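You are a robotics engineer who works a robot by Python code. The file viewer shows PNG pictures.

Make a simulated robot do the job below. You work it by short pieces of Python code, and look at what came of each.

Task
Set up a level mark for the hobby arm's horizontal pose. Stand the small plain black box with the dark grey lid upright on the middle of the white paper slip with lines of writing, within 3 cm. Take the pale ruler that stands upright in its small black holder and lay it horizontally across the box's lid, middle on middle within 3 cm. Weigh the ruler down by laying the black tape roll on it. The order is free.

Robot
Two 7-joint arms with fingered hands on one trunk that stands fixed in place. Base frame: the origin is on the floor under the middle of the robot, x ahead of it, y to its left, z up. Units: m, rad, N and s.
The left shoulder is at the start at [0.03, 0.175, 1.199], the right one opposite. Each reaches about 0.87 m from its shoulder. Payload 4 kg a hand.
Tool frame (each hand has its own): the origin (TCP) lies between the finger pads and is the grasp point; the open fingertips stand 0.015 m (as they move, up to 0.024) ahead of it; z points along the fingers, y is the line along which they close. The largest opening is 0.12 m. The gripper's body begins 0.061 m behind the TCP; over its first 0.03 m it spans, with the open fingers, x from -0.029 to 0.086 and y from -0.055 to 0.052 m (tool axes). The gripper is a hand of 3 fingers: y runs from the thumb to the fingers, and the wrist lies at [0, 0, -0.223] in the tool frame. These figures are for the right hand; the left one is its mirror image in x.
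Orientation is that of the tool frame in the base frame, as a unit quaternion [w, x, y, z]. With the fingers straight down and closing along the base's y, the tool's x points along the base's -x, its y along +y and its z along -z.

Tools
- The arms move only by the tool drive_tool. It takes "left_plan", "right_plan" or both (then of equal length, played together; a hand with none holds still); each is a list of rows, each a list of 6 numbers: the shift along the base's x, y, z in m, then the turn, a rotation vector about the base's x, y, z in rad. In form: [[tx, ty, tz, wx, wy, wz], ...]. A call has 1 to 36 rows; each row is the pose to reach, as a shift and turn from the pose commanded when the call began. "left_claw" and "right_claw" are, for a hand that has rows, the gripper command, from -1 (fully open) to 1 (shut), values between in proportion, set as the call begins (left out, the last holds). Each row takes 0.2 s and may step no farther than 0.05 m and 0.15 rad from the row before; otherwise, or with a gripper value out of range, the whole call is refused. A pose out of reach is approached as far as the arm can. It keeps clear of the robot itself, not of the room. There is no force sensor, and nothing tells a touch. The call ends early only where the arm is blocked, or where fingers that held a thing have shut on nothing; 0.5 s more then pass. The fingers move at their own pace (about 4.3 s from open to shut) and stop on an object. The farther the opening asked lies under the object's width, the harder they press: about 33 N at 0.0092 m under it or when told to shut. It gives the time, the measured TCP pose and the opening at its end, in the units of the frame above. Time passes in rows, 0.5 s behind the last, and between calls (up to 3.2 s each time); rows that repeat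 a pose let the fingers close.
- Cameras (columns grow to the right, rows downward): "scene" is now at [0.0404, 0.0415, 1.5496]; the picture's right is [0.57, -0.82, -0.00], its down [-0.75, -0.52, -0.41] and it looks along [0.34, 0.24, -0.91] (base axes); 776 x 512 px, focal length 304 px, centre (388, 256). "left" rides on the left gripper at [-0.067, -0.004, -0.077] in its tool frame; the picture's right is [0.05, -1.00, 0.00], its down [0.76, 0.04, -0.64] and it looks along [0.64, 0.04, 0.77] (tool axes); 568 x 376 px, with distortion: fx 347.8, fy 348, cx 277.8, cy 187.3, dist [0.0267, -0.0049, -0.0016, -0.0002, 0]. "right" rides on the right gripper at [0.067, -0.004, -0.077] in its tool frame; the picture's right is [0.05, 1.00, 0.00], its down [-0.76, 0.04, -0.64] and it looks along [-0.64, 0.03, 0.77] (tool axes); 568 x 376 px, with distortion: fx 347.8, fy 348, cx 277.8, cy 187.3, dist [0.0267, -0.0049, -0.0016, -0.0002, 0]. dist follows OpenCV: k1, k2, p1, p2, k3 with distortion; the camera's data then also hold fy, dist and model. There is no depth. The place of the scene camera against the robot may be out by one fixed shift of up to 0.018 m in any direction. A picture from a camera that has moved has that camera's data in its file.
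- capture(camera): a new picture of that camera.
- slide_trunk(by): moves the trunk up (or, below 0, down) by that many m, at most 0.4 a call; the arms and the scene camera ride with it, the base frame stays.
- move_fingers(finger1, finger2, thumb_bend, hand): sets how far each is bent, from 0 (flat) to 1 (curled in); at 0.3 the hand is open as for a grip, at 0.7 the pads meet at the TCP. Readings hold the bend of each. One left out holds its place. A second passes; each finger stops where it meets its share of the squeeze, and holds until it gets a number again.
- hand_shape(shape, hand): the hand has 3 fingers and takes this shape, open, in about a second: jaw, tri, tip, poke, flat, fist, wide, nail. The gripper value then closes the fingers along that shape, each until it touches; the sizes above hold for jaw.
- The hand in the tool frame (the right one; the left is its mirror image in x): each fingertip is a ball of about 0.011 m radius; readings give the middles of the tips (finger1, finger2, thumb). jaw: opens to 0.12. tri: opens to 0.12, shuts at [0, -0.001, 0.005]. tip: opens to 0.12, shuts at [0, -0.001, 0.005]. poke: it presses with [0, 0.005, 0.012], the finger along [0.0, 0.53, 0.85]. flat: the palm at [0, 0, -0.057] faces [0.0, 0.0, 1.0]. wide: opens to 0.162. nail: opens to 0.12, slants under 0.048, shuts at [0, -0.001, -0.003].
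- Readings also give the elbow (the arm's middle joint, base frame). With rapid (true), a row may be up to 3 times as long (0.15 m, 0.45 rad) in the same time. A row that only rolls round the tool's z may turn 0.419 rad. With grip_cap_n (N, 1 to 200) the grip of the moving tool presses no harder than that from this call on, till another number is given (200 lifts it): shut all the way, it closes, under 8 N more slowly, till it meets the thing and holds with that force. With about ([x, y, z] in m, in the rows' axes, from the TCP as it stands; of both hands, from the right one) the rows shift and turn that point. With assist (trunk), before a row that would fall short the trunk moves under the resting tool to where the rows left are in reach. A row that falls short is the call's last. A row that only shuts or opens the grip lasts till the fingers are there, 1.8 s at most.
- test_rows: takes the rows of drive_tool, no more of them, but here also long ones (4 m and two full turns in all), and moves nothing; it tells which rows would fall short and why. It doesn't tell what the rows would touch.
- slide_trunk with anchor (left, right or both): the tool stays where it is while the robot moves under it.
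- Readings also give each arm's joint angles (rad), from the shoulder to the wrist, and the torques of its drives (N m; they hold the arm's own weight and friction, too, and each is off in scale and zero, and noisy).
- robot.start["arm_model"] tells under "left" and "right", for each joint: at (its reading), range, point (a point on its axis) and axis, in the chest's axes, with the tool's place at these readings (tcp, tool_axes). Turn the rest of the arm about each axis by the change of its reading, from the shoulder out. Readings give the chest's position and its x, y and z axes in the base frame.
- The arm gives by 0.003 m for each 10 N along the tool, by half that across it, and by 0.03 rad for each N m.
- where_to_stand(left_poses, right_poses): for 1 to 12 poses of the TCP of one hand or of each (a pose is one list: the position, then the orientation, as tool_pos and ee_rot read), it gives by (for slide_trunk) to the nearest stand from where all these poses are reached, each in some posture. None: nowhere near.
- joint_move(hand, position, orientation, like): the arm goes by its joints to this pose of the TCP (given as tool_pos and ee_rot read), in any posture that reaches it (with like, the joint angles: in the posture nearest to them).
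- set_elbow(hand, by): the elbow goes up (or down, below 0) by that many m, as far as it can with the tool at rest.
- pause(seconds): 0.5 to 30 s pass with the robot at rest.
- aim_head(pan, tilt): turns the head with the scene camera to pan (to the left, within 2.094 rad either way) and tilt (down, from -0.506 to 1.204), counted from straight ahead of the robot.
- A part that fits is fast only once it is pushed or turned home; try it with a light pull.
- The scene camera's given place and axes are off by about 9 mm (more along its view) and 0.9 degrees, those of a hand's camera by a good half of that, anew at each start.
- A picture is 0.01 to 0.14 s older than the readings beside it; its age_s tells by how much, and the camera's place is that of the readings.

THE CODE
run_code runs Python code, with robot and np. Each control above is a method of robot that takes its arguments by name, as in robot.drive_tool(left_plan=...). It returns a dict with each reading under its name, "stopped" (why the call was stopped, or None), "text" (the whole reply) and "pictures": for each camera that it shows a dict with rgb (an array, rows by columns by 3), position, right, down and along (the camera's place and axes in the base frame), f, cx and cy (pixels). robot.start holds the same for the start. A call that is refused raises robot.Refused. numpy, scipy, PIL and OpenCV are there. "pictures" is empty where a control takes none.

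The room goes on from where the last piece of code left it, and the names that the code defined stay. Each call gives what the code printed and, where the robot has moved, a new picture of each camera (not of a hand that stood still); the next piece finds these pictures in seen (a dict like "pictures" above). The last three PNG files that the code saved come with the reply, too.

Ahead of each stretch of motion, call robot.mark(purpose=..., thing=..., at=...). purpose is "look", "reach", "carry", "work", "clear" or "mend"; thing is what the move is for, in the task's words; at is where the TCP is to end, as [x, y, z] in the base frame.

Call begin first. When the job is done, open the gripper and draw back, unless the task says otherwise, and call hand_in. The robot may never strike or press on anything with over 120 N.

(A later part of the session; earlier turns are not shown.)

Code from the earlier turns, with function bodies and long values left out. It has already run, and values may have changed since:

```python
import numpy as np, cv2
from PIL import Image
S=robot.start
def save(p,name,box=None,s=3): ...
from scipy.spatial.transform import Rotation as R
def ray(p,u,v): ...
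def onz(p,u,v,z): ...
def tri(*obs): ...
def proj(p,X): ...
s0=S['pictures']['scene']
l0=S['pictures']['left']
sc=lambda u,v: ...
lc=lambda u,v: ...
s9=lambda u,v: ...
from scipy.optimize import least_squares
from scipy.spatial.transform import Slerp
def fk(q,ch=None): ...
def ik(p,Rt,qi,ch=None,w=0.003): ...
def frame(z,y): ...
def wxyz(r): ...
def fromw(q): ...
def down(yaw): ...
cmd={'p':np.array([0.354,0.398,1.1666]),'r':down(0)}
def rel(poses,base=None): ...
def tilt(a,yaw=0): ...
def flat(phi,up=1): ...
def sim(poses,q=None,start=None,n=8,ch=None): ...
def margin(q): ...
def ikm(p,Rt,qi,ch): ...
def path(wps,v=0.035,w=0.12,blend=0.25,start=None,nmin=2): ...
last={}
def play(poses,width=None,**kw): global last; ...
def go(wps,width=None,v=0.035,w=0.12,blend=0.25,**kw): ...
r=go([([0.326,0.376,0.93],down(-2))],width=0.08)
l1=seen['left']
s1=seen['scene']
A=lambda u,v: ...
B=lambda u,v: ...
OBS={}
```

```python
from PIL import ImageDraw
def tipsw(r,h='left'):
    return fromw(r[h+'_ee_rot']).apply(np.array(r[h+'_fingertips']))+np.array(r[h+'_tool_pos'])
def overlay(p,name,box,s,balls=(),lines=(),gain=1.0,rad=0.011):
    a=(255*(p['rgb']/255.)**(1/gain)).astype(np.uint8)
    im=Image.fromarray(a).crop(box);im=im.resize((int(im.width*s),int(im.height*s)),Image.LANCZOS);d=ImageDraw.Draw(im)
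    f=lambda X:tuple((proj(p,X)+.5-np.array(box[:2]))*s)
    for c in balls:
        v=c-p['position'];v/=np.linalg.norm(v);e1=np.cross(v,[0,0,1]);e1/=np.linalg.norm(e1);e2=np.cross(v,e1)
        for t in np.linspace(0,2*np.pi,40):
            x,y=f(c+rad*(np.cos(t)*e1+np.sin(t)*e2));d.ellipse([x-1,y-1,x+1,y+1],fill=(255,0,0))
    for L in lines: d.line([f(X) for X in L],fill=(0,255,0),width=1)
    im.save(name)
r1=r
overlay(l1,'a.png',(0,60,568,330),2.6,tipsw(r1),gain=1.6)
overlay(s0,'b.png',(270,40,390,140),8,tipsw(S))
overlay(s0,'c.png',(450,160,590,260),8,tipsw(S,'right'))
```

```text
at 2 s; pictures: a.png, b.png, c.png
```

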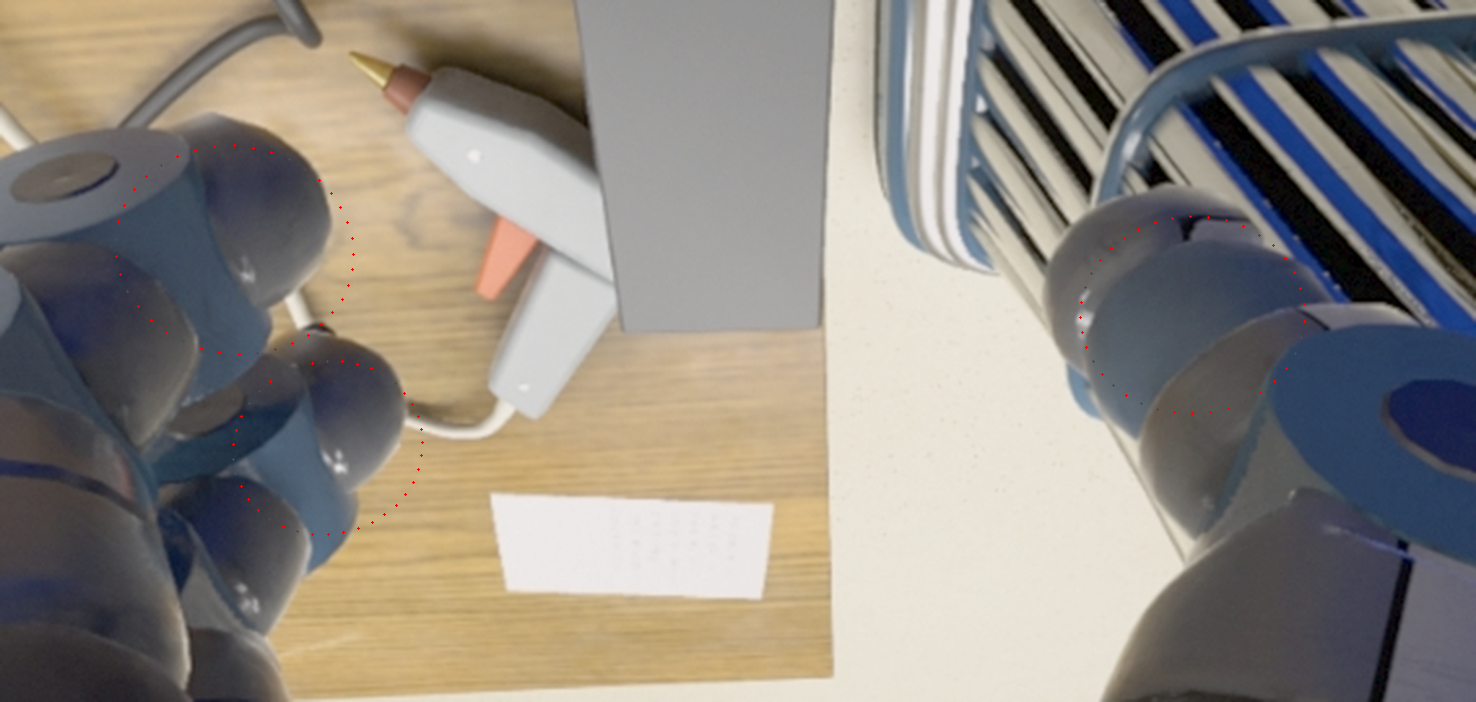

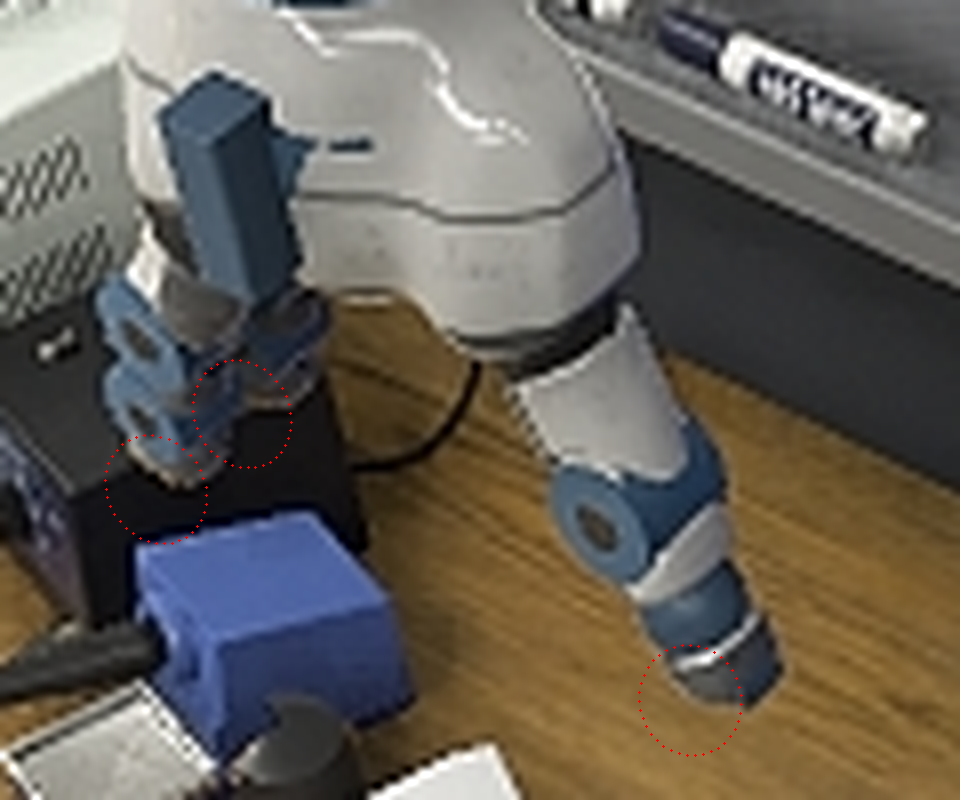

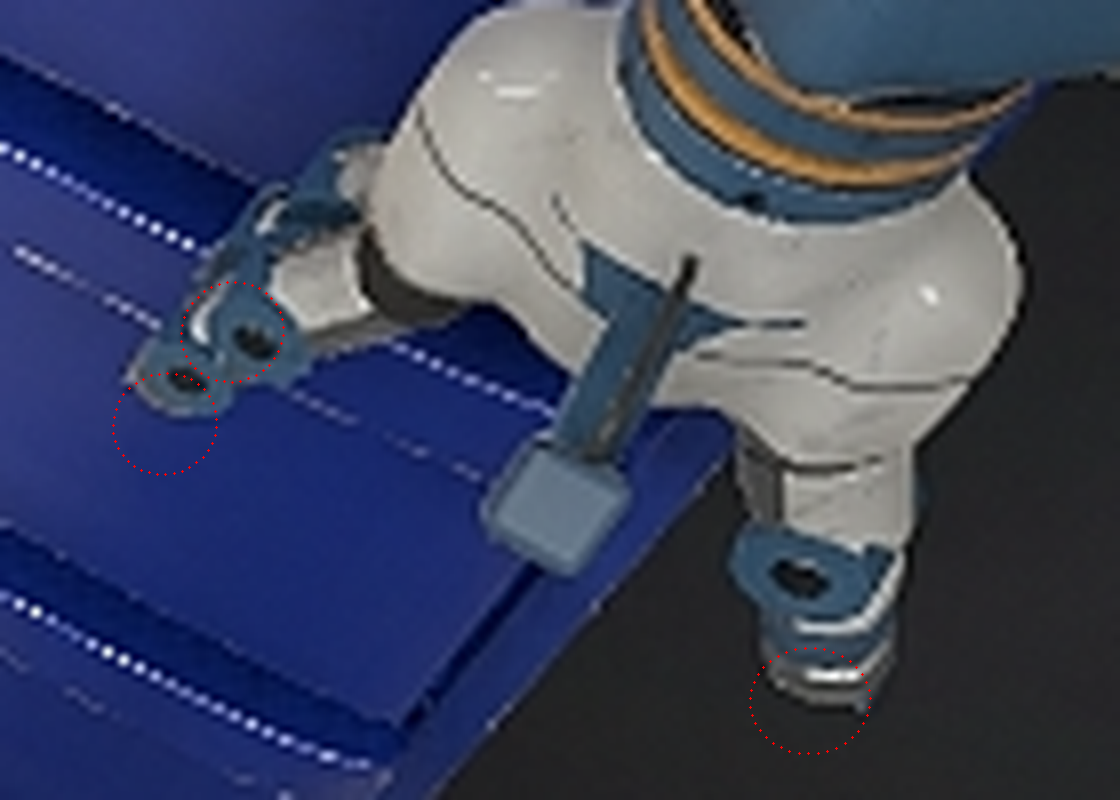

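```python
for p,k in ((s0,'S'),(s1,'S'),(l0,'L'),(l1,'L')): p['kind']=k
OBS['b1'].append(s9(238,878));OBS['b2'].append(s9(345,955))
OBS['sc1'].append(s9(184,868))
OBS['sc3']=[s9(211,1021),B(514,426)]
OBS['stick']=[s9(237,1145),B(651,508)]
OBS['trig']=[s9(50,985),B(290,500),A(305,695)]
OBS['cross']=[sc(637,843),lc(375,124)]
OBS['small']=[sc(570,888),lc(392,232)]
OBS['kink']=[s9(170,752),B(132,90),A(40,298)]
KN=[]
for X,o in zip(tipsw(r1),[(-22,-30),(-17,-26),(-30,-27)]): KN.append((l1,X,proj(l1,X)+np.array(o)/2.6,3))
for X,o in zip(tipsw(S),[(28,-58),(22,-58),(38,-50)]): KN.append((s0,X,proj(s0,X)+np.array(o)/8,1.5))
for X,o in zip(tipsw(S,'right')[[0,2]],[(15,-58),(20,-48)]): KN.append((s0,X,proj(s0,X)+np.array(o)/8,1.5))
CAL={'S':np.zeros(6),'L':np.zeros(6)}
def adj(p,c):
    M=np.c_[p['right'],p['down'],p['along']];q=dict(p)
    q['position']=p['position']+M@c[:3];M2=M@R.from_rotvec(c[3:]).as_matrix()
    q['right'],q['down'],q['along']=M2.T;return q
def C(p): return adj(p,CAL['L' if 'dist' in p else 'S'])
PLANE=['s1','s2','s3','s4','tc']
def bundle():
    global PTS
    names=list(OBS);pics=[]
    for n in names:
        for o in OBS[n]:
            if not any(o[0] is p for p in pics): pics.append(o[0])
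    x0=np.r_[CAL['S'],CAL['L'],np.zeros(6*len(pics)),np.concatenate([tri(*[(C(p),u,v) for p,u,v in OBS[n]])[0] for n in names])]
    def f(x):
        c={'S':x[:6],'L':x[6:12]};pn=x[12:12+6*len(pics)].reshape(-1,6);X=x[12+6*len(pics):].reshape(-1,3)
        kind=lambda p:'L' if 'dist' in p else 'S'
        ad={id(p):adj(p,c[kind(p)]+pn[i]) for i,p in enumerate(pics)}
        res=[c['S']/np.r_[.009,.009,.011,[.01]*3],c['L']/np.r_[.003,.003,.004,[.005]*3],(pn/np.r_[[.0005]*3,[.0015]*3]).ravel()]
        for n,Xi in zip(names,X):
            for p,u,v in OBS[n]: res.append((proj(ad[id(p)],Xi)-[u,v])/(1.5 if n in('small','kink','trig','cross') else 0.6))
        for p,Xk,uv,s in KN: res.append((proj(adj(p,c[kind(p)]),Xk)-uv)/s)
        z=np.array([X[names.index(n)][2] for n in PLANE]);res.append((z-z.mean())/0.0005)
        return np.concatenate(res)
    r=least_squares(f,x0,x_scale=0.01);x=r.x
    CAL['S'],CAL['L']=x[:6],x[6:12];sd=np.sqrt(np.diag(np.linalg.inv(r.jac.T@r.jac)))
    k=12+6*len(pics);PTS=dict(zip(names,x[k:].reshape(-1,3)))
    print('cost',r.cost,len(r.fun)-len(x),CAL,sd[:12])
    for n,s in zip(names,sd[k:].reshape(-1,3)): print(n,PTS[n],s)
bundle()
ZT=np.mean([PTS[n][2] for n in PLANE]);ZB=(PTS['b1'][2]+PTS['b2'][2])/2
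def oz(o,z): return onz(C(o[0]),o[1],o[2],z)
print(ZT,ZB)
print('top',[oz(s9(*a),ZB) for a in [(238,878),(345,955),(590,700),(478,625)]])
print('bot',[oz(s9(*a),ZT) for a in [(278,1005),(385,1078),(607,845)]])
print([oz(A(*a),ZB) for a in [(411,0),(856,0),(518,752),(824,744)]])
```

```text
cost 6.7144034246795705 47 {'S': array([-0.0051,  0.008 , -0.0024, -0.0074,  0.0002, -0.0044]), 'L': array([ 0.0031,  0.0033, -0.0009,  0.0024, -0.0033, -0.0031])} [0.0043 0.0042 0.003  0.0066 0.0059 0.0048 0.0007 0.0006 0.001  0.0034
 0.0038 0.004 ]
s1 [0.1067 0.4923 0.761 ] [0.0024 0.0018 0.0027]
s2 [0.0894 0.3744 0.761 ] [0.0025 0.0016 0.0027]
s3 [0.0204 0.3835 0.7611] [0.003  0.0018 0.0027]
s4 [0.0377 0.5021 0.7611] [0.0029 0.0021 0.0027]
tc [-0.0526  0.351   0.7611] [0.0035 0.0021 0.0027]
b1 [0.2619 0.4024 0.8495] [0.0016 0.001  0.0021]
b2 [0.26   0.3574 0.8501] [0.0016 0.0009 0.002 ]
noz [0.3024 0.4755 0.7758] [0.0017 0.0018 0.0036]
sc1 [0.2758 0.4475 0.7864] [0.0017 0.0014 0.003 ]
sc2 [0.1886 0.4544 0.7859] [0.0026 0.0016 0.0032]
sc3 [0.2392 0.407  0.7858] [0.0019 0.0014 0.0036]
stick [0.2141 0.3767 0.7758] [0.002  0.0014 0.0035]
trig [0.2219 0.4605 0.7781] [0.0031 0.0022 0.0047]
cross [0.2693 0.5729 0.7676] [0.0031 0.0042 0.0087]
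small [0.2111 0.5794 0.7737] [0.0037 0.0042 0.0079]
kink [0.3099 0.4809 0.7817] [0.0021 0.0027 0.0054]
0.76105310650783 0.8498145909752695
top [array([0.2621, 0.3996, 0.8498]), array([0.2602, 0.3582, 0.8498]), array([0.3702, 0.3521, 0.8498]), array([0.3722, 0.3962, 0.8498])]
bot [array([0.2628, 0.4047, 0.7611]), array([0.2621, 0.3603, 0.7611]), array([0.3711, 0.3533, 0.7611])]
[array([0.3616, 0.3972, 0.8498]), array([0.3576, 0.3524, 0.8498]), array([0.2624, 0.4027, 0.8498]), array([0.2601, 0.3576, 0.8498])]
at 2 s; pictures: none, as the robot has not moved
```

```python
robot.mark(purpose='reach',thing='small plain black box with the dark grey lid',at=[0.316,0.3775,0.824])
go([([0.316,0.3778,0.824],down(-3))],v=0.03)
def hold(width,n=1,**kw): return play([(cmd['p'],cmd['r'])]*n,width,**kw)
r=hold(0.0,grip_cap_n=20)
print(r['text'])
```

```text
rows 6 stopped None t 4.0 pos [0.315, 0.3766, 0.8224] cmd [0.316  0.3778 0.824 ] roterr [ 0.0001  0.004  -0.0036] w 0.0801 q [0.407, 0.817, -0.353, 2.096, -0.515, 0.061, 1.403] chest [0.0012, -0.0002, 1.1989]
rows 1 stopped None t 6.6 pos [0.3153, 0.3769, 0.8221] cmd [0.316  0.3778 0.824 ] roterr [ 0.0001  0.004  -0.0036] w 0.04 q [0.407, 0.817, -0.351, 2.094, -0.515, 0.063, 1.403] chest [0.0013, -0.0001, 1.1989]
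t: 6.6
left_tool_pos: [0.3153, 0.3769, 0.8221]
left_ee_rot: [-0.002, 0.028, 1.0, 0.0]
left_grip_width: 0.04
left_shape: jaw
left_bend: [0.57, 0.57, 0.56]
left_fingertips: [[-0.0148, 0.0305, 0.0041], [0.0154, 0.0307, 0.006], [-0.0001, -0.0319, 0.0026]]
left_joint angles: [0.407, 0.817, -0.351, 2.094, -0.515, 0.063, 1.403]
left_joint torques: [-5.35, -11.9, 0.34, -2.69, -0.06, 0.03, 0.07]
left_elbow: [0.2723, 0.3548, 1.3509]
right_tool_pos: [0.3779, 0.0183, 1.0987]
right_ee_rot: [0.001, -0.001, 1.0, 0.0]
right_grip_width: 0.1199
right_shape: jaw
right_bend: [0.3, 0.3, 0.3]
right_fingertips: [[0.0155, 0.0705, 0.0043], [-0.0148, 0.0696, 0.0048], [0.0, -0.072, 0.0035]]
right_joint angles: [-0.731, 0.532, -0.199, 1.96, -0.26, 0.862, -0.831]
right_joint torques: [-4.49, -10.99, 0.92, -5.93, 0.0, -0.02, 0.03]
right_elbow: [0.1823, -0.1497, 1.4978]
left joints allow a turn about the tool's z of: [5.236, -3.316]
trunk travel left (down, up): [-0.261, 0.279]
chest position: [0.0013, -0.0001, 1.1989]
chest axes: [[1.0, -0.0003, -0.0004], [0.0003, 1.0, -0.0001], [0.0004, 0.0001, 1.0]]
head pan, tilt: [0.606, 1.143]
at 7 s; pictures: scene, left
```

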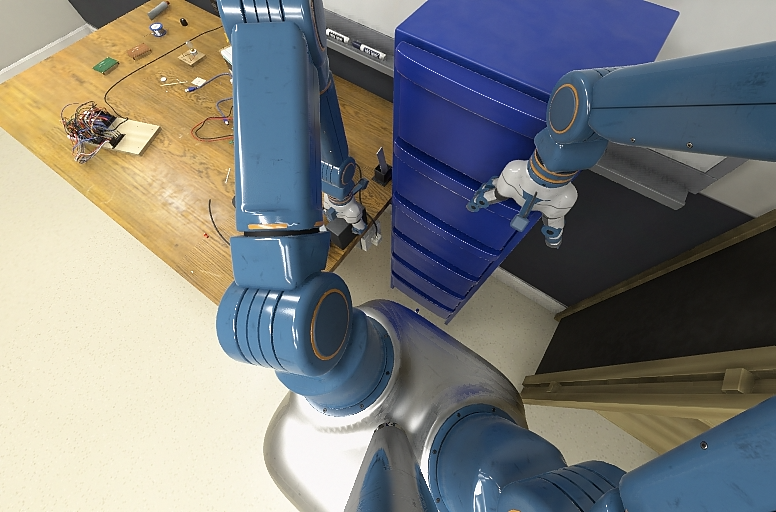

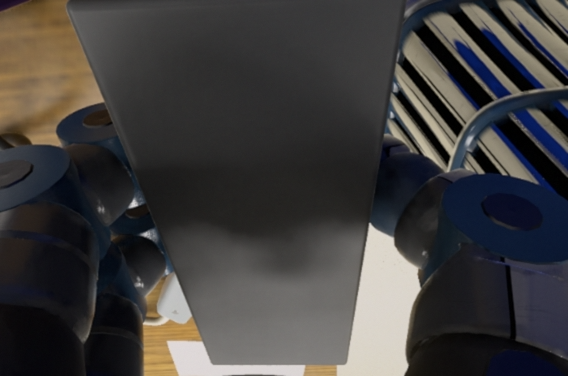

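```python
l2=seen['left'];s2=seen['scene'];r2=r
print([oz((l2,*a),ZB) for a in [(213,364),(346,363),(72,0),(404,0)]])
SL=np.mean([PTS[n] for n in ('s1','s2','s3','s4')],0);print(SL)
wp=[([0.316,0.3778,0.888],down(-3)),([SL[0],SL[1],0.885],down(81.7)),([SL[0],SL[1],0.835],down(81.7))]
ps=path(wp,v=0.03,blend=0.18)+[(np.array([SL[0],SL[1],z]),down(81.7)) for z in (0.829,0.8255,0.824)]
for p,rr in ps: print(p,np.degrees((rr*down(0).inv()).as_rotvec()[2]).round(1))
t=robot.test_rows(left_plan=rel(ps));print(t['text'])
if t['text'].startswith('every'):
    robot.mark(purpose='carry',thing='small plain black box with the dark grey lid',at=[float(SL[0]),float(SL[1]),0.824])
    r=play(ps)
```

```text
[array([0.2636, 0.402 , 0.8498]), array([0.26  , 0.3584, 0.8498]), array([0.3716, 0.3957, 0.8498]), array([0.3671, 0.3528, 0.8498])]
[0.0635 0.4381 0.761 ]
[0.316  0.3778 0.8388] -3.0
[0.3153 0.378  0.8631] -2.8
[0.3077 0.3798 0.8814] -0.2
[0.2918 0.3836 0.8877] 5.1
[0.2716 0.3884 0.8875] 11.9
[0.2513 0.3933 0.8872] 18.7
[0.231  0.3981 0.887 ] 25.5
[0.2108 0.4029 0.8867] 32.3
[0.1905 0.4078 0.8865] 39.1
[0.1702 0.4126 0.8863] 45.9
[0.15   0.4174 0.886 ] 52.7
[0.1297 0.4223 0.8858] 59.5
[0.1094 0.4271 0.8855] 66.3
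[0.0892 0.432  0.8853] 73.1
[0.0727 0.4359 0.8796] 78.6
[0.064  0.438  0.8625] 81.5
[0.0635 0.4381 0.8439] 81.7
[0.0635 0.4381 0.835 ] 81.7
[0.0635 0.4381 0.829 ] 81.7
[0.0635 0.4381 0.8255] 81.7
[0.0635 0.4381 0.824 ] 81.7
every row is in reach
left fingertips at the last pose, as now bent (base frame): [[0.034, 0.457, 0.819], [0.03, 0.428, 0.819], [0.094, 0.433, 0.821]]
rows 21 stopped None t 11.1 pos [0.0634, 0.4364, 0.8252] cmd [0.0635 0.4381 0.824 ] roterr [ 0.0013 -0.0015 -0.0065] w 0.0397 q [1.286, 0.644, -0.195, 2.382, -0.291, -0.236, 1.864] chest [-0.0002, -0.0004, 1.1996]
at 11 s; pictures: scene, left
```

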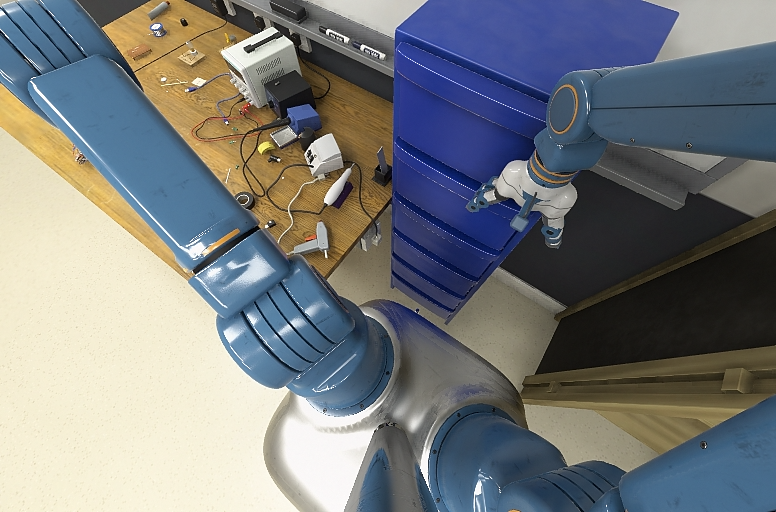

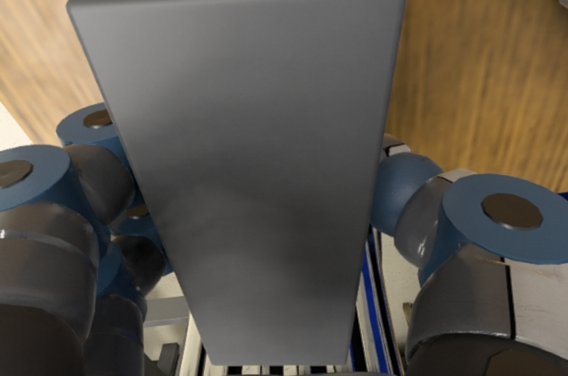

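```python
s3=seen['scene'];l3=seen['left']
r=play([(cmd['p']+[0,0,-0.0025],cmd['r'])])
print(r['left_joint torques'],r['left_fingertips'])
save(s3,'a.png',(200,100,410,290),6)
```

```text
rows 1 stopped None t 11.6 pos [0.0628, 0.4374, 0.8217] cmd [0.0635 0.4381 0.8215] roterr [ 0.0013 -0.0015 -0.0065] w 0.0397 q [1.286, 0.653, -0.195, 2.377, -0.29, -0.239, 1.864] chest [-0.0002, -0.0004, 1.1996]
[-1.04, -10.58, -0.67, 0.28, 0.02, 0.11, 0.0] [[-0.0148, 0.0305, 0.0041], [0.0154, 0.0307, 0.006], [-0.0001, -0.0319, 0.0026]]
at 12 s; pictures: scene, a.png
```

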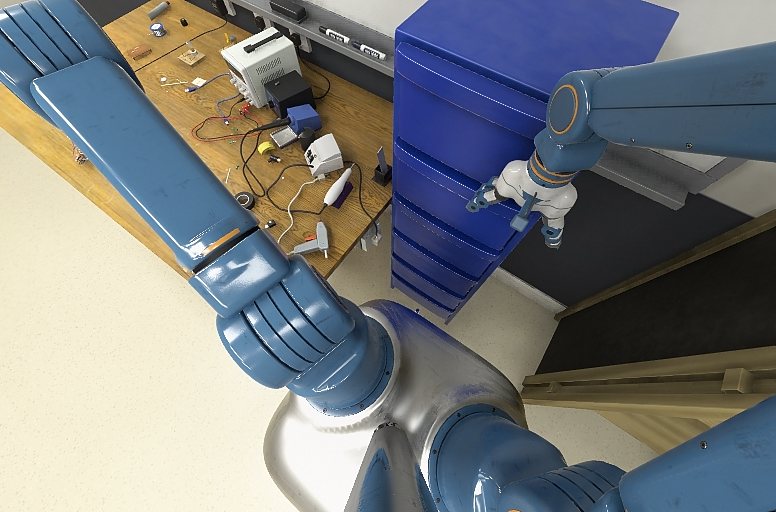

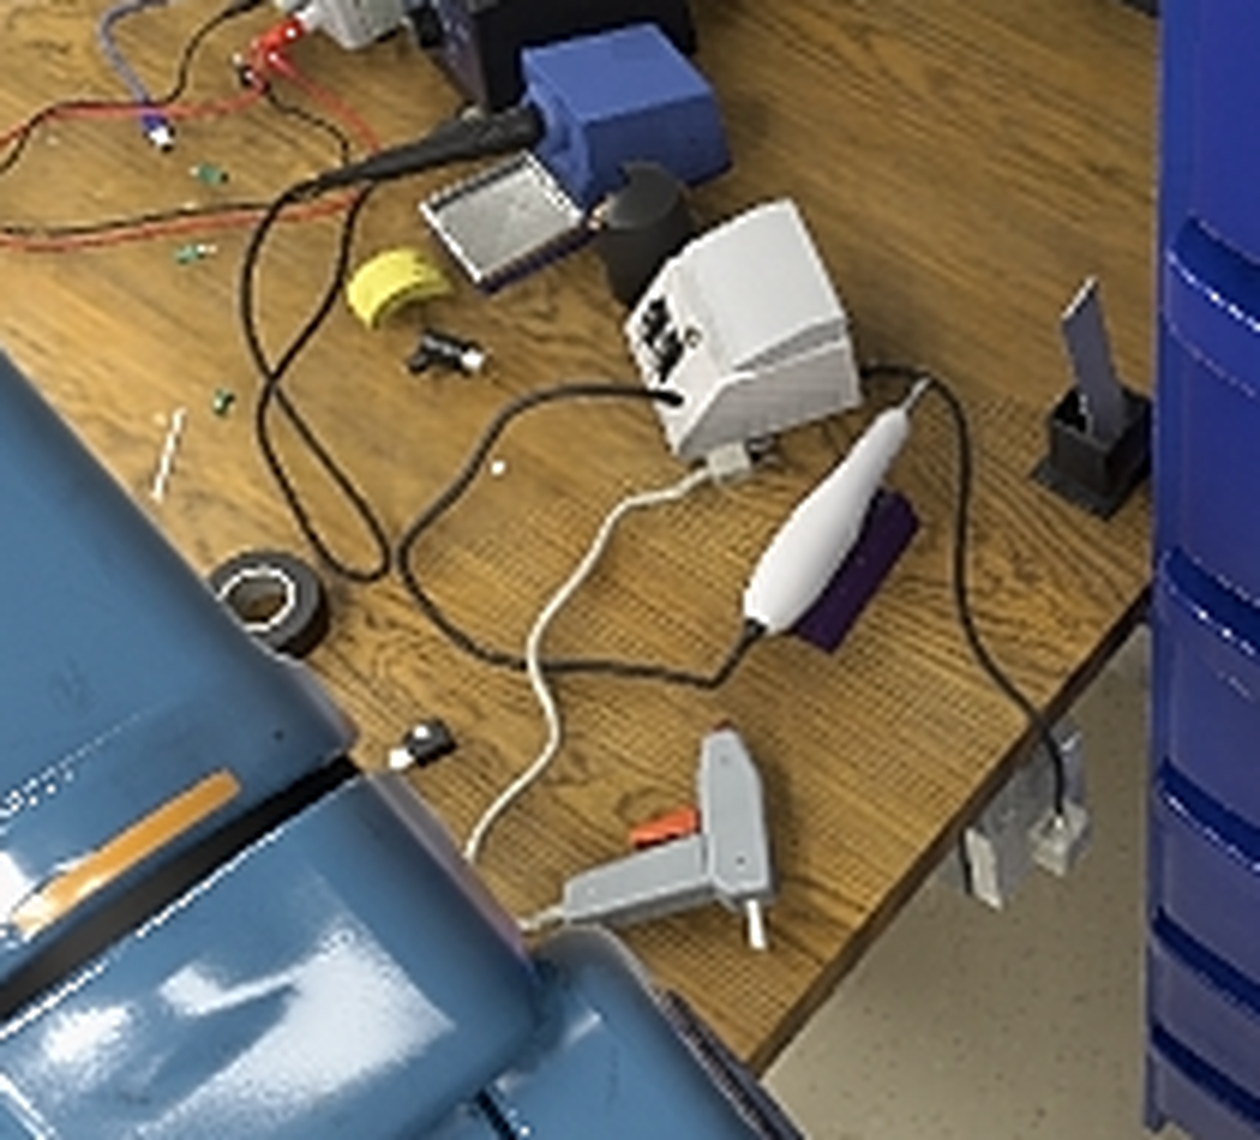

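```python
l3=robot.capture(camera='left')['pictures']['left']
BOXC=[oz((l3,*a),ZB) for a in [(213,365),(346,364),(72,0),(404,0)]];print(BOXC,np.mean(BOXC,0))
print('holder base',[oz(s9(*a),ZT+0.002) for a in [(645,443),(760,508)]])
for z in (0.80,0.81,0.82):
  print('holder top',z,[oz(s9(*a),z) for a in [(672,352),(752,408),(822,335)]])
for z in (0.87,0.88,0.89,0.9,0.91,0.92):
  print('ruler top',z,[oz(s9(*a),z) for a in [(690,215),(735,153)]])
print('ruler low near edge',[oz(s9(733,372),z) for z in (0.78,0.79,0.8,0.81)])
print('cab foot',[oz((s0,*a),0) for a in [(392,287),(446,323)]])
for z in (1.24,1.26,1.28): print('cab',z,[oz((s0,*a),z) for a in [(396,28),(430,0),(679,13),(653,62)]])
print('iron',[oz(s9(*a),z) for a,z in [((485,305),0.84),((485,305),0.86),((240,660),0.8),((345,708),ZT),((478,520),ZT)]])
print('station',[oz(s9(*a),ZT) for a in [(120,418),(388,332)]])
s6=lambda u,v:(s3,200+u/6-.5,100+v/6-.5)
print('tape',tri((C(s3),*s6(256,598)[1:]),(C(l0),*lc(171,241)[1:])))
av=np.mean([s0['rgb'],s1['rgb'],s2['rgb']],0).astype(np.uint8)
overlay(dict(s0,rgb=av),'a.png',(360,138,400,194),22,gain=1.5)
```

```text
[array([0.0345, 0.3889, 0.8498]), array([0.0774, 0.3812, 0.8498]), array([0.0507, 0.4954, 0.8498]), array([0.0932, 0.4868, 0.8498])] [0.064  0.4381 0.8498]
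holder base [array([0.5097, 0.439 , 0.7631]), array([0.5101, 0.3894, 0.7631])]
holder top 0.8 [array([0.5236, 0.4355, 0.8   ]), array([0.5199, 0.3992, 0.8   ]), array([0.5592, 0.3975, 0.8   ])]
holder top 0.81 [array([0.517 , 0.4303, 0.81  ]), array([0.5133, 0.3944, 0.81  ]), array([0.5522, 0.3928, 0.81  ])]
holder top 0.82 [array([0.5105, 0.425 , 0.82  ]), array([0.5068, 0.3896, 0.82  ]), array([0.5451, 0.388 , 0.82  ])]
ruler top 0.87 [array([0.5253, 0.4262, 0.87  ]), array([0.5546, 0.4295, 0.87  ])]
ruler top 0.88 [array([0.518 , 0.4206, 0.88  ]), array([0.5469, 0.4237, 0.88  ])]
ruler top 0.89 [array([0.5107, 0.4149, 0.89  ]), array([0.5392, 0.418 , 0.89  ])]
ruler top 0.9 [array([0.5035, 0.4092, 0.9   ]), array([0.5315, 0.4123, 0.9   ])]
ruler top 0.91 [array([0.4962, 0.4035, 0.91  ]), array([0.5238, 0.4065, 0.91  ])]
ruler top 0.92 [array([0.4889, 0.3978, 0.92  ]), array([0.516 , 0.4008, 0.92  ])]
ruler low near edge [array([0.5419, 0.4233, 0.78  ]), array([0.5353, 0.4184, 0.79  ]), array([0.5286, 0.4134, 0.8   ]), array([0.522 , 0.4084, 0.81  ])]
cab foot [array([0.4632, 0.3133, 0.    ]), array([ 0.4627, -0.0201,  0.    ])]
cab 1.24 [array([0.4934, 0.347 , 1.24  ]), array([0.596 , 0.3438, 1.24  ]), array([ 0.8107, -0.0298,  1.24  ]), array([ 0.6516, -0.0294,  1.24  ])]
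cab 1.26 [array([0.4634, 0.3272, 1.26  ]), array([0.5594, 0.3241, 1.26  ]), array([ 0.7602, -0.0252,  1.26  ]), array([ 0.6114, -0.0248,  1.26  ])]
cab 1.28 [array([0.4334, 0.3073, 1.28  ]), array([0.5227, 0.3045, 1.28  ]), array([ 0.7096, -0.0206,  1.28  ]), array([ 0.5711, -0.0202,  1.28  ])]
iron [array([0.4778, 0.476 , 0.84  ]), array([0.4651, 0.4637, 0.86  ]), array([0.3415, 0.4765, 0.8   ]), array([0.3632, 0.4577, 0.7611]), array([0.4505, 0.4683, 0.7611])]
station [array([0.4124, 0.5999, 0.7611]), array([0.4976, 0.5457, 0.7611])]
tape (array([0.2143, 0.702 , 0.7819]), [0.0008, 0.0008])
at 12 s; pictures: a.png
```

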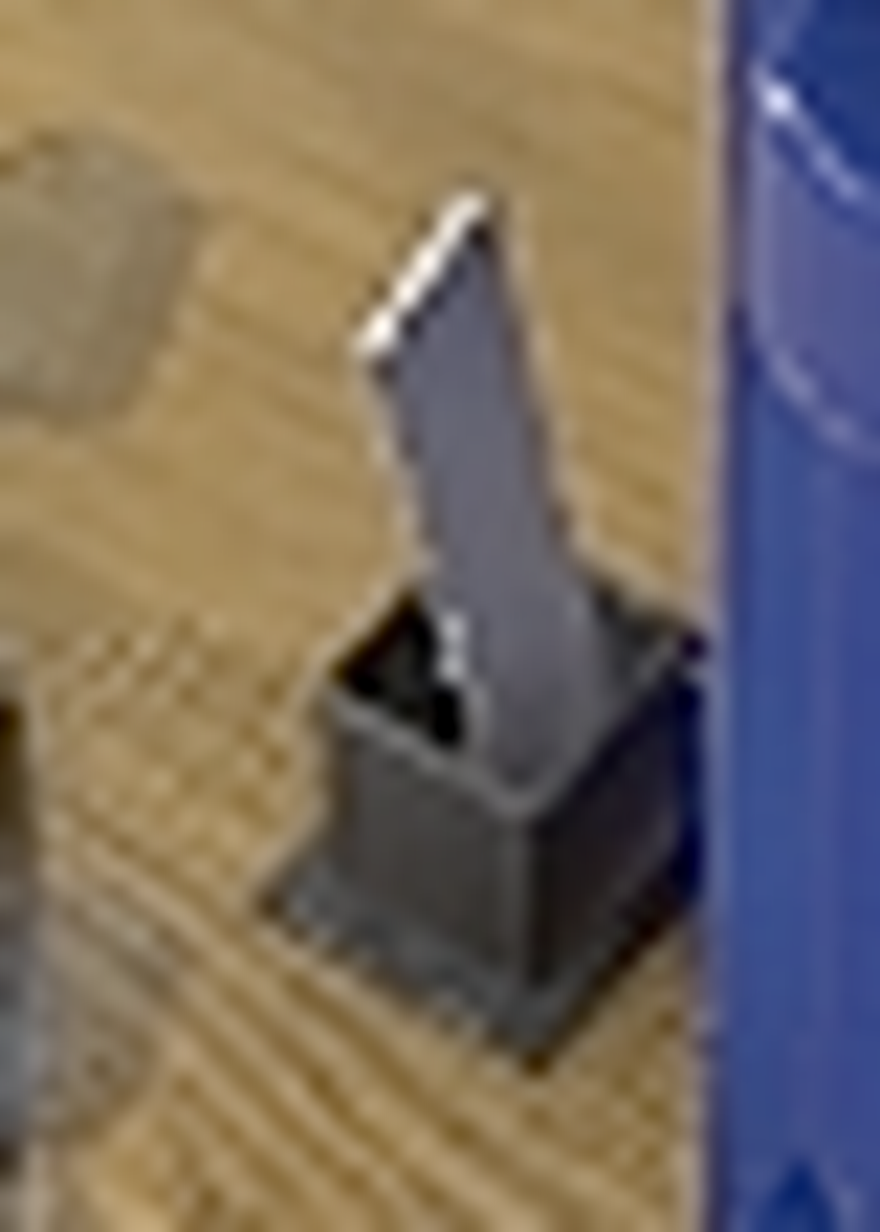

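```python
def toolbox(r,lo,hi,h='left'):
    Rt=fromw(r[h+'_ee_rot']);p=np.array(r[h+'_tool_pos']);L=[]
    for z in (lo[2],hi[2]): L.append([p+Rt.apply([x,y,z]) for x,y in [(lo[0],lo[1]),(hi[0],lo[1]),(hi[0],hi[1]),(lo[0],hi[1]),(lo[0],lo[1])]])
    L.append([p,p+Rt.apply([0,0,-0.223])])
    return L
overlay(C(s0),'a.png',(260,0,390,140),7,tipsw(S),toolbox(S,[-.032,-.055,-.109],[.032,.052,-.061]),gain=1.3)
overlay(C(s1),'b.png',(295,100,395,230),8,tipsw(r1),toolbox(r1,[-.032,-.055,-.109],[.032,.052,-.061]),gain=1.3)
```

```text
at 12 s; pictures: a.png, b.png
```

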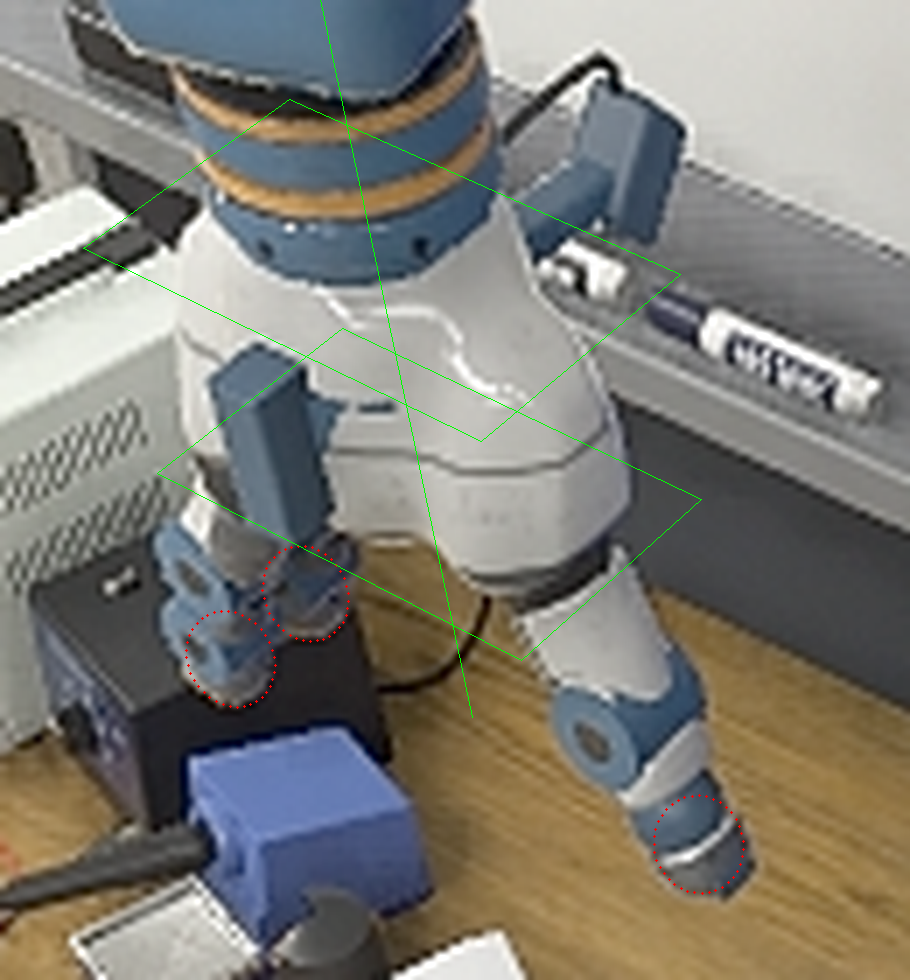

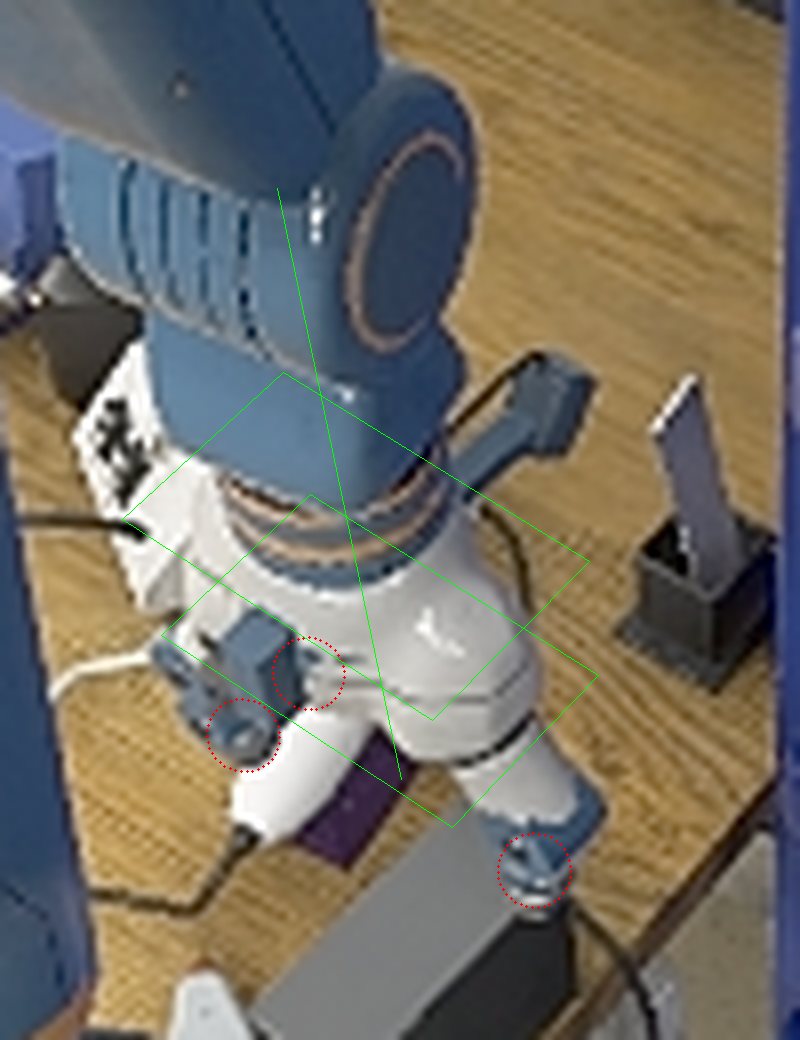

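```python
Rt1=fromw(r1['left_ee_rot']);c1=C(l1)
CT={k:Rt1.inv().apply(c1[k]) for k in ('right','down','along')};CT['position']=Rt1.inv().apply(c1['position']-np.array(r1['left_tool_pos']))
print(CT)
def camat(p,rr):
    q=dict(l1)
    for k in ('right','down','along'): q[k]=rr.apply(CT[k])
    q['position']=np.array(p)+rr.apply(CT['position']);return q
for p,rr in [([0.0635,0.438,0.92],down(81.7)),([0.12,0.435,0.93],tilt(5,55)),([0.16,0.43,0.93],tilt(5,35)),([0.2,0.43,0.94],tilt(8,30)),([0.22,0.43,0.94],tilt(10,20))]:
    c=camat(p,rr);print(p,[proj(c,PTS[n]).round() for n in ('s1','s2','s3','s4')],[proj(c,X).round() for X in BOXC])
for p in ([0.44,0.41,0.94],[0.46,0.41,0.93],[0.47,0.41,0.93]):
    c=camat(p,tilt(55,5));print(p,[proj(c,X).round() for X in ([0.52,0.415,0.885],[0.55,0.418,0.885],[0.51,0.39,0.762],[0.51,0.44,0.762])])
seq=[([0.0635,0.438,0.91],down(81.7)),([0.2,0.43,0.94],tilt(8,30)),([0.46,0.41,0.93],tilt(55,5)),([0.53,0.416,0.87],tilt(55,5))]
sim(seq,last['left_joint angles']);print(robot.test_rows(left_plan=rel(seq))['text'])
```

```text
{'right': array([ 0.0554, -0.9985,  0.0059]), 'down': array([ 0.7671,  0.0389, -0.6403]), 'along': array([0.6391, 0.0398, 0.7681]), 'position': array([-0.0654, -0.0061, -0.0784])}
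[0.0635, 0.438, 0.92] [array([336., -99.]), array([327., 110.]), array([235., 116.]), array([204., -89.])] [array([241., 181.]), array([320., 180.]), array([204., -63.]), array([329., -63.])]
[0.12, 0.435, 0.93] [array([204., -15.]), array([294., 135.]), array([223., 172.]), array([122.,  43.])] [array([214., 231.]), array([275., 205.]), array([81., 81.]), array([155.,  38.])]
[0.16, 0.43, 0.93] [array([163.,  65.]), array([289., 160.]), array([241., 210.]), array([120., 133.])] [array([231., 273.]), array([273., 239.]), array([ 79., 190.]), array([117., 141.])]
[0.2, 0.43, 0.94] [array([158., 128.]), array([278., 199.]), array([239., 246.]), array([125., 187.])] [array([227., 309.]), array([260., 277.]), array([ 89., 246.]), array([117., 205.])]
[0.22, 0.43, 0.94] [array([172., 174.]), array([295., 223.]), array([265., 273.]), array([151., 232.])] [array([258., 339.]), array([284., 305.]), array([122., 296.]), array([140., 255.])]
[0.44, 0.41, 0.94] [array([279.,  63.]), array([276.,  12.]), array([315., 163.]), array([255., 161.])]
[0.46, 0.41, 0.93] [array([275.,  87.]), array([273.,  32.]), array([314., 183.]), array([252., 180.])]
[0.47, 0.41, 0.93] [array([274., 107.]), array([271.,  50.]), array([314., 195.]), array([251., 192.])]
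[0.0635 0.438  0.91  ] q [ 1.31  0.32 -0.15  2.49 -0.32 -0.01  1.87] err 0.0000 elbow [0.06  0.405 1.44 ] wrist [0.064 0.438 1.133]
[0.2  0.43 0.94] q [ 0.66  0.28 -0.41  2.46 -0.52 -0.01  1.57] err 0.0000 elbow [0.121 0.363 1.461] wrist [0.173 0.414 1.16 ]
[0.46 0.41 0.93] q [ 0.64  0.71 -0.19  2.18 -0.62 -0.87  1.45] err 0.0000 elbow [0.223 0.395 1.362] wrist [0.278 0.394 1.058]
[0.53  0.416 0.87 ] q [ 0.61  0.95 -0.15  1.87 -0.56 -0.79  1.48] err 0.0000 elbow [0.267 0.391 1.296] wrist [0.348 0.4   0.998]
every row is in reach
left fingertips at the last pose, as now bent (base frame): [[0.539, 0.448, 0.879], [0.522, 0.446, 0.855], [0.534, 0.384, 0.868]]
at 12 s; pictures: scene
```

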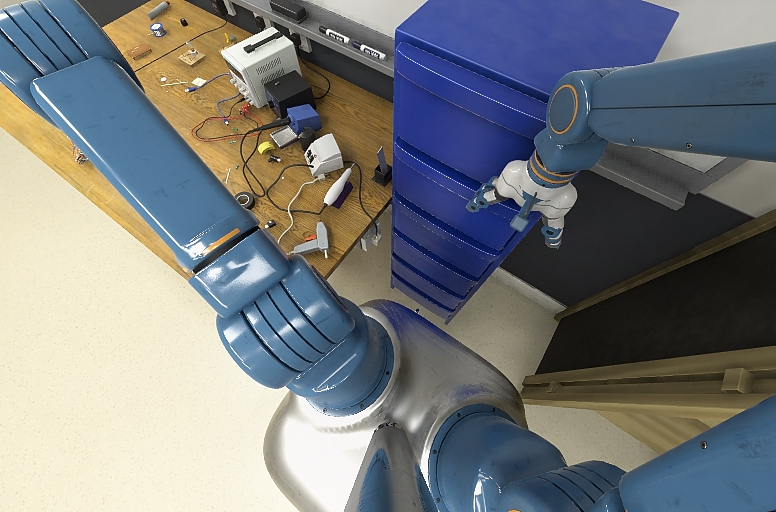

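```python
robot.mark(purpose='clear',thing='small plain black box with the dark grey lid',at=[0.11,0.438,0.925])
hold(0.08)
r=go([([0.0635,0.4381,0.895],down(81.7)),([0.11,0.438,0.925],tilt(6,60))],v=0.03,blend=0.15)
r4=r
```

```text
rows 1 stopped None t 13.1 pos [0.0626, 0.4373, 0.8216] cmd [0.0635 0.4381 0.8215] roterr [ 0.0013 -0.0015 -0.0065] w 0.0798 q [1.286, 0.653, -0.195, 2.377, -0.29, -0.239, 1.864] chest [-0.0002, -0.0004, 1.1996]
rows 8 stopped None t 15.1 pos [0.1095, 0.438, 0.9265] cmd [0.11  0.438 0.925] roterr [-0.0015 -0.0026  0.0063] w 0.0802 q [0.977, 0.276, -0.358, 2.546, -0.328, -0.106, 1.644] chest [-0.0004, -0.0005, 1.1996]
at 15 s; pictures: scene, left
```

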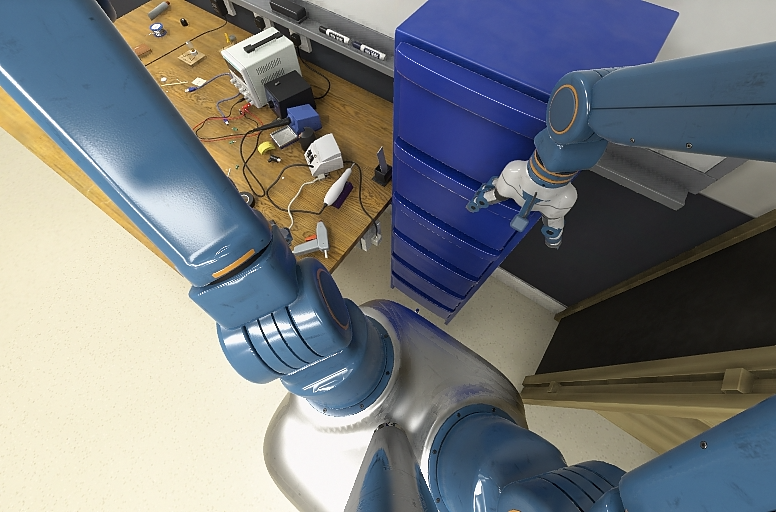

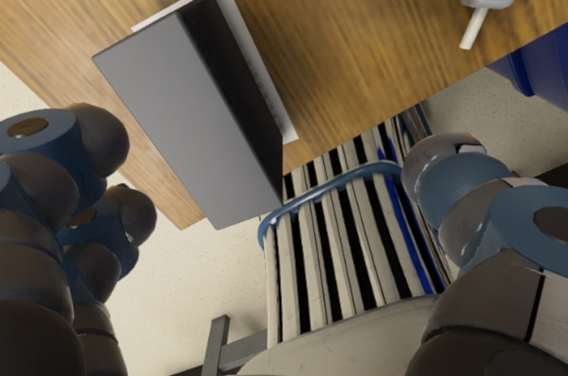

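```python
l4=seen['left'];s4=seen['scene']
print([proj(C(l4),PTS[n]) for n in ('s2','s4','tc','stick')],[proj(C(l4),X) for X in BOXC])
save(l4,'a.png',(80,0,320,250),5)
robot.mark(purpose='reach',thing='pale ruler',at=[0.53,0.416,0.87])
ps=path([([0.46,0.412,0.935],tilt(55,4))])
t=robot.test_rows(left_plan=rel(ps));print(t['text'])
if t['text'].startswith('every'):
    r5=r=play(ps,0.05)
```

```text
[array([298.7263, 135.6842]), array([130.5814,  24.1414]), array([182.3455, 228.8315]), array([467.6601,  44.8513])] [array([214.7751, 226.2031]), array([281.3329, 204.2486]), array([91.8003, 56.0174]), array([177.201 ,  17.1109])]
left hand would fall short: row 3 (row 3: joint 4 at its end (1 is at the shoulder); short by 0.02 m and 0.07 rad; another posture of the arm reaches the last pose; with assist the robot looks for a place from which the rows are in reach)
left fingertips at the last pose, as now bent (base frame): [[0.468, 0.463, 0.944], [0.451, 0.462, 0.92], [0.465, 0.36, 0.933]]
at 15 s; pictures: scene, a.png
```

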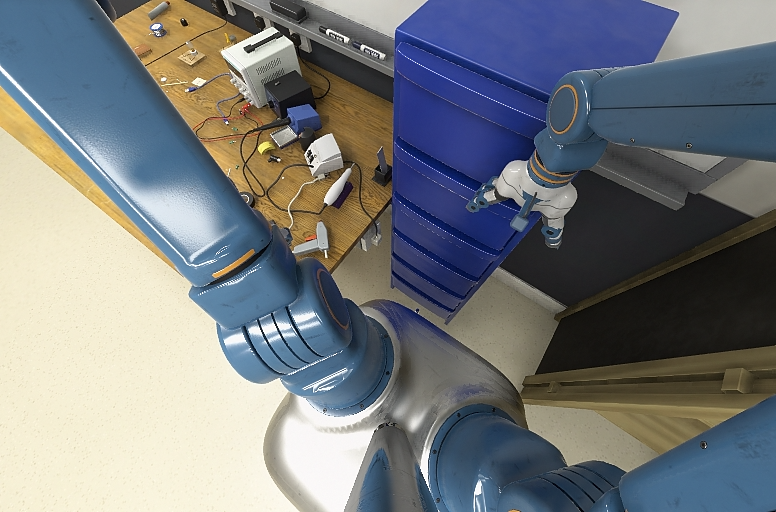

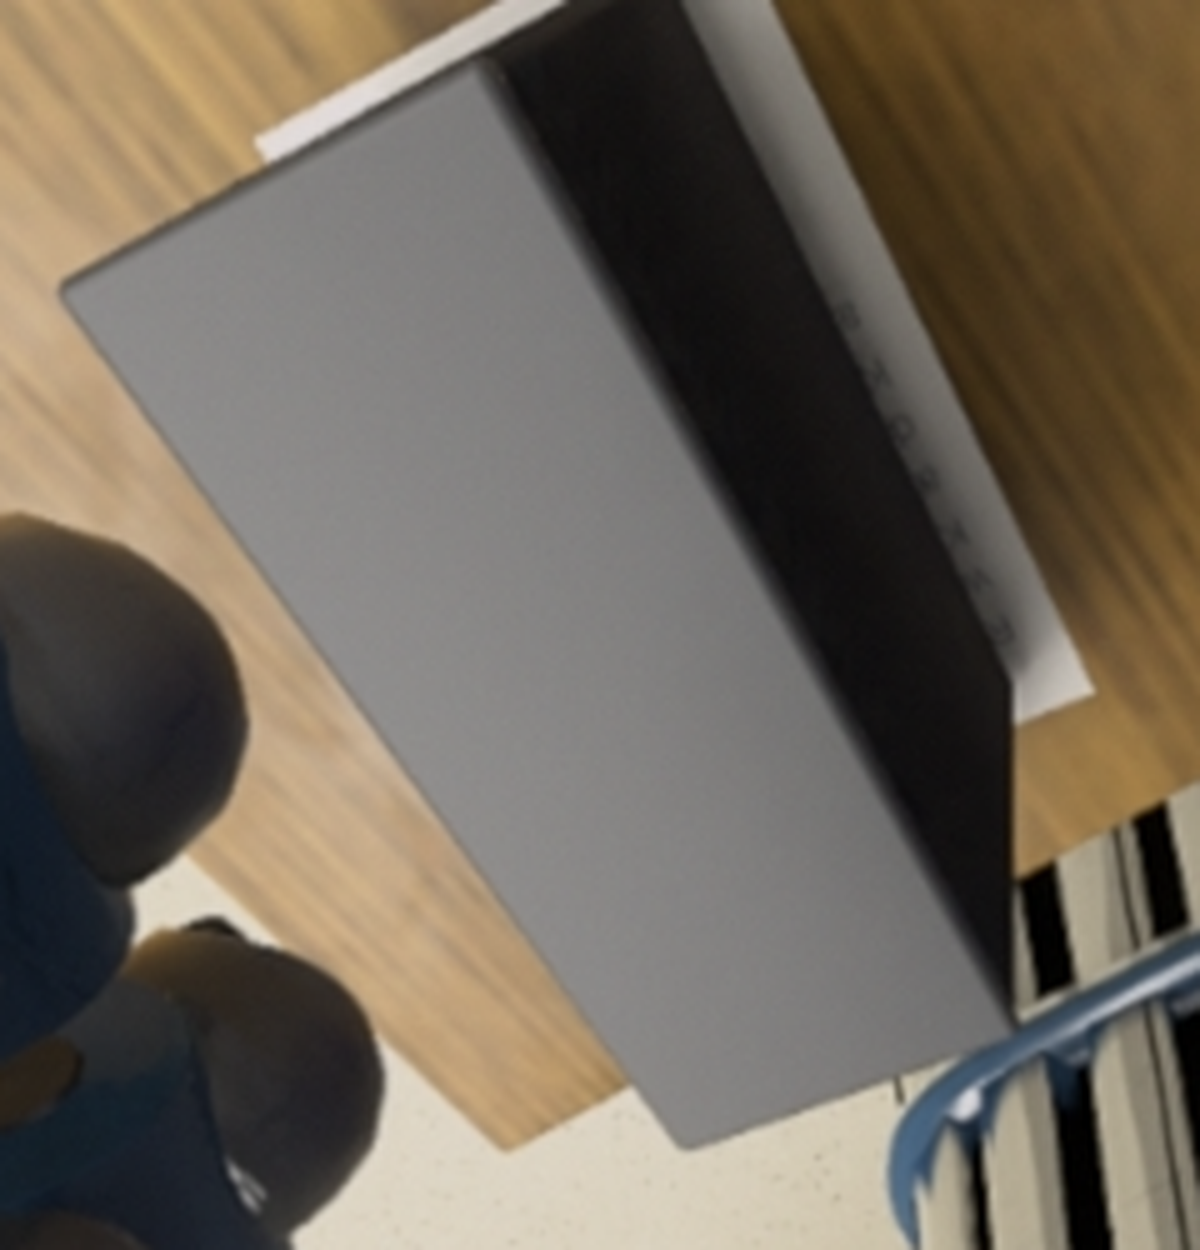

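```python
E=lambda u,v:(l4,80+u/5-.5,v/5-.5)
OBS['s2'].append(E(1097,693));OBS['s4'].append(E(254,139));OBS['tc'].append(E(508,1153))
OBS['B1']=[E(686,1152),(l3,213,365)];OBS['B2']=[E(1018,1030),(l3,346,364)]
ps=path([([0.22,0.435,0.925],tilt(14,35)),([0.46,0.412,0.935],tilt(55,4))],blend=0.4)
t=robot.test_rows(left_plan=rel(ps));print(t['text'])
if t['text'].startswith('every'):
    robot.mark(purpose='reach',thing='pale ruler',at=[0.53,0.416,0.87])
    r5=r=play(ps,0.05)
```

```text
every row is in reach
left fingertips at the last pose, as now bent (base frame): [[0.468, 0.463, 0.944], [0.451, 0.462, 0.92], [0.465, 0.36, 0.933]]
rows 13 stopped None t 18.0 pos [0.4605, 0.4113, 0.9341] cmd [0.46  0.412 0.935] roterr [-0.0047 -0.0015 -0.0001] w 0.0507 q [0.67, 0.695, -0.157, 2.182, -0.653, -0.85, 1.45] chest [0.001, -0.0005, 1.1985]
at 18 s; pictures: scene, left
```

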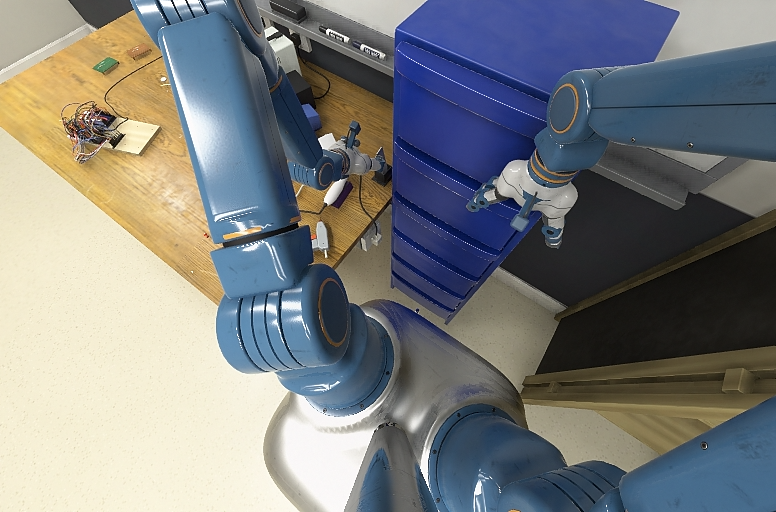

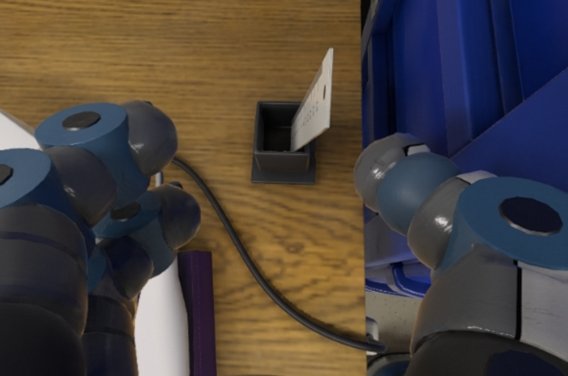

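```python
l5=seen['left'];s5=seen['scene']
overlay(l5,'a.png',(235,35,375,195),8,gain=1.5)
overlay(C(s5),'b.png',(300,100,420,220),8,tipsw(r5),gain=1.3)
```

```text
at 18 s; pictures: a.png, b.png
```

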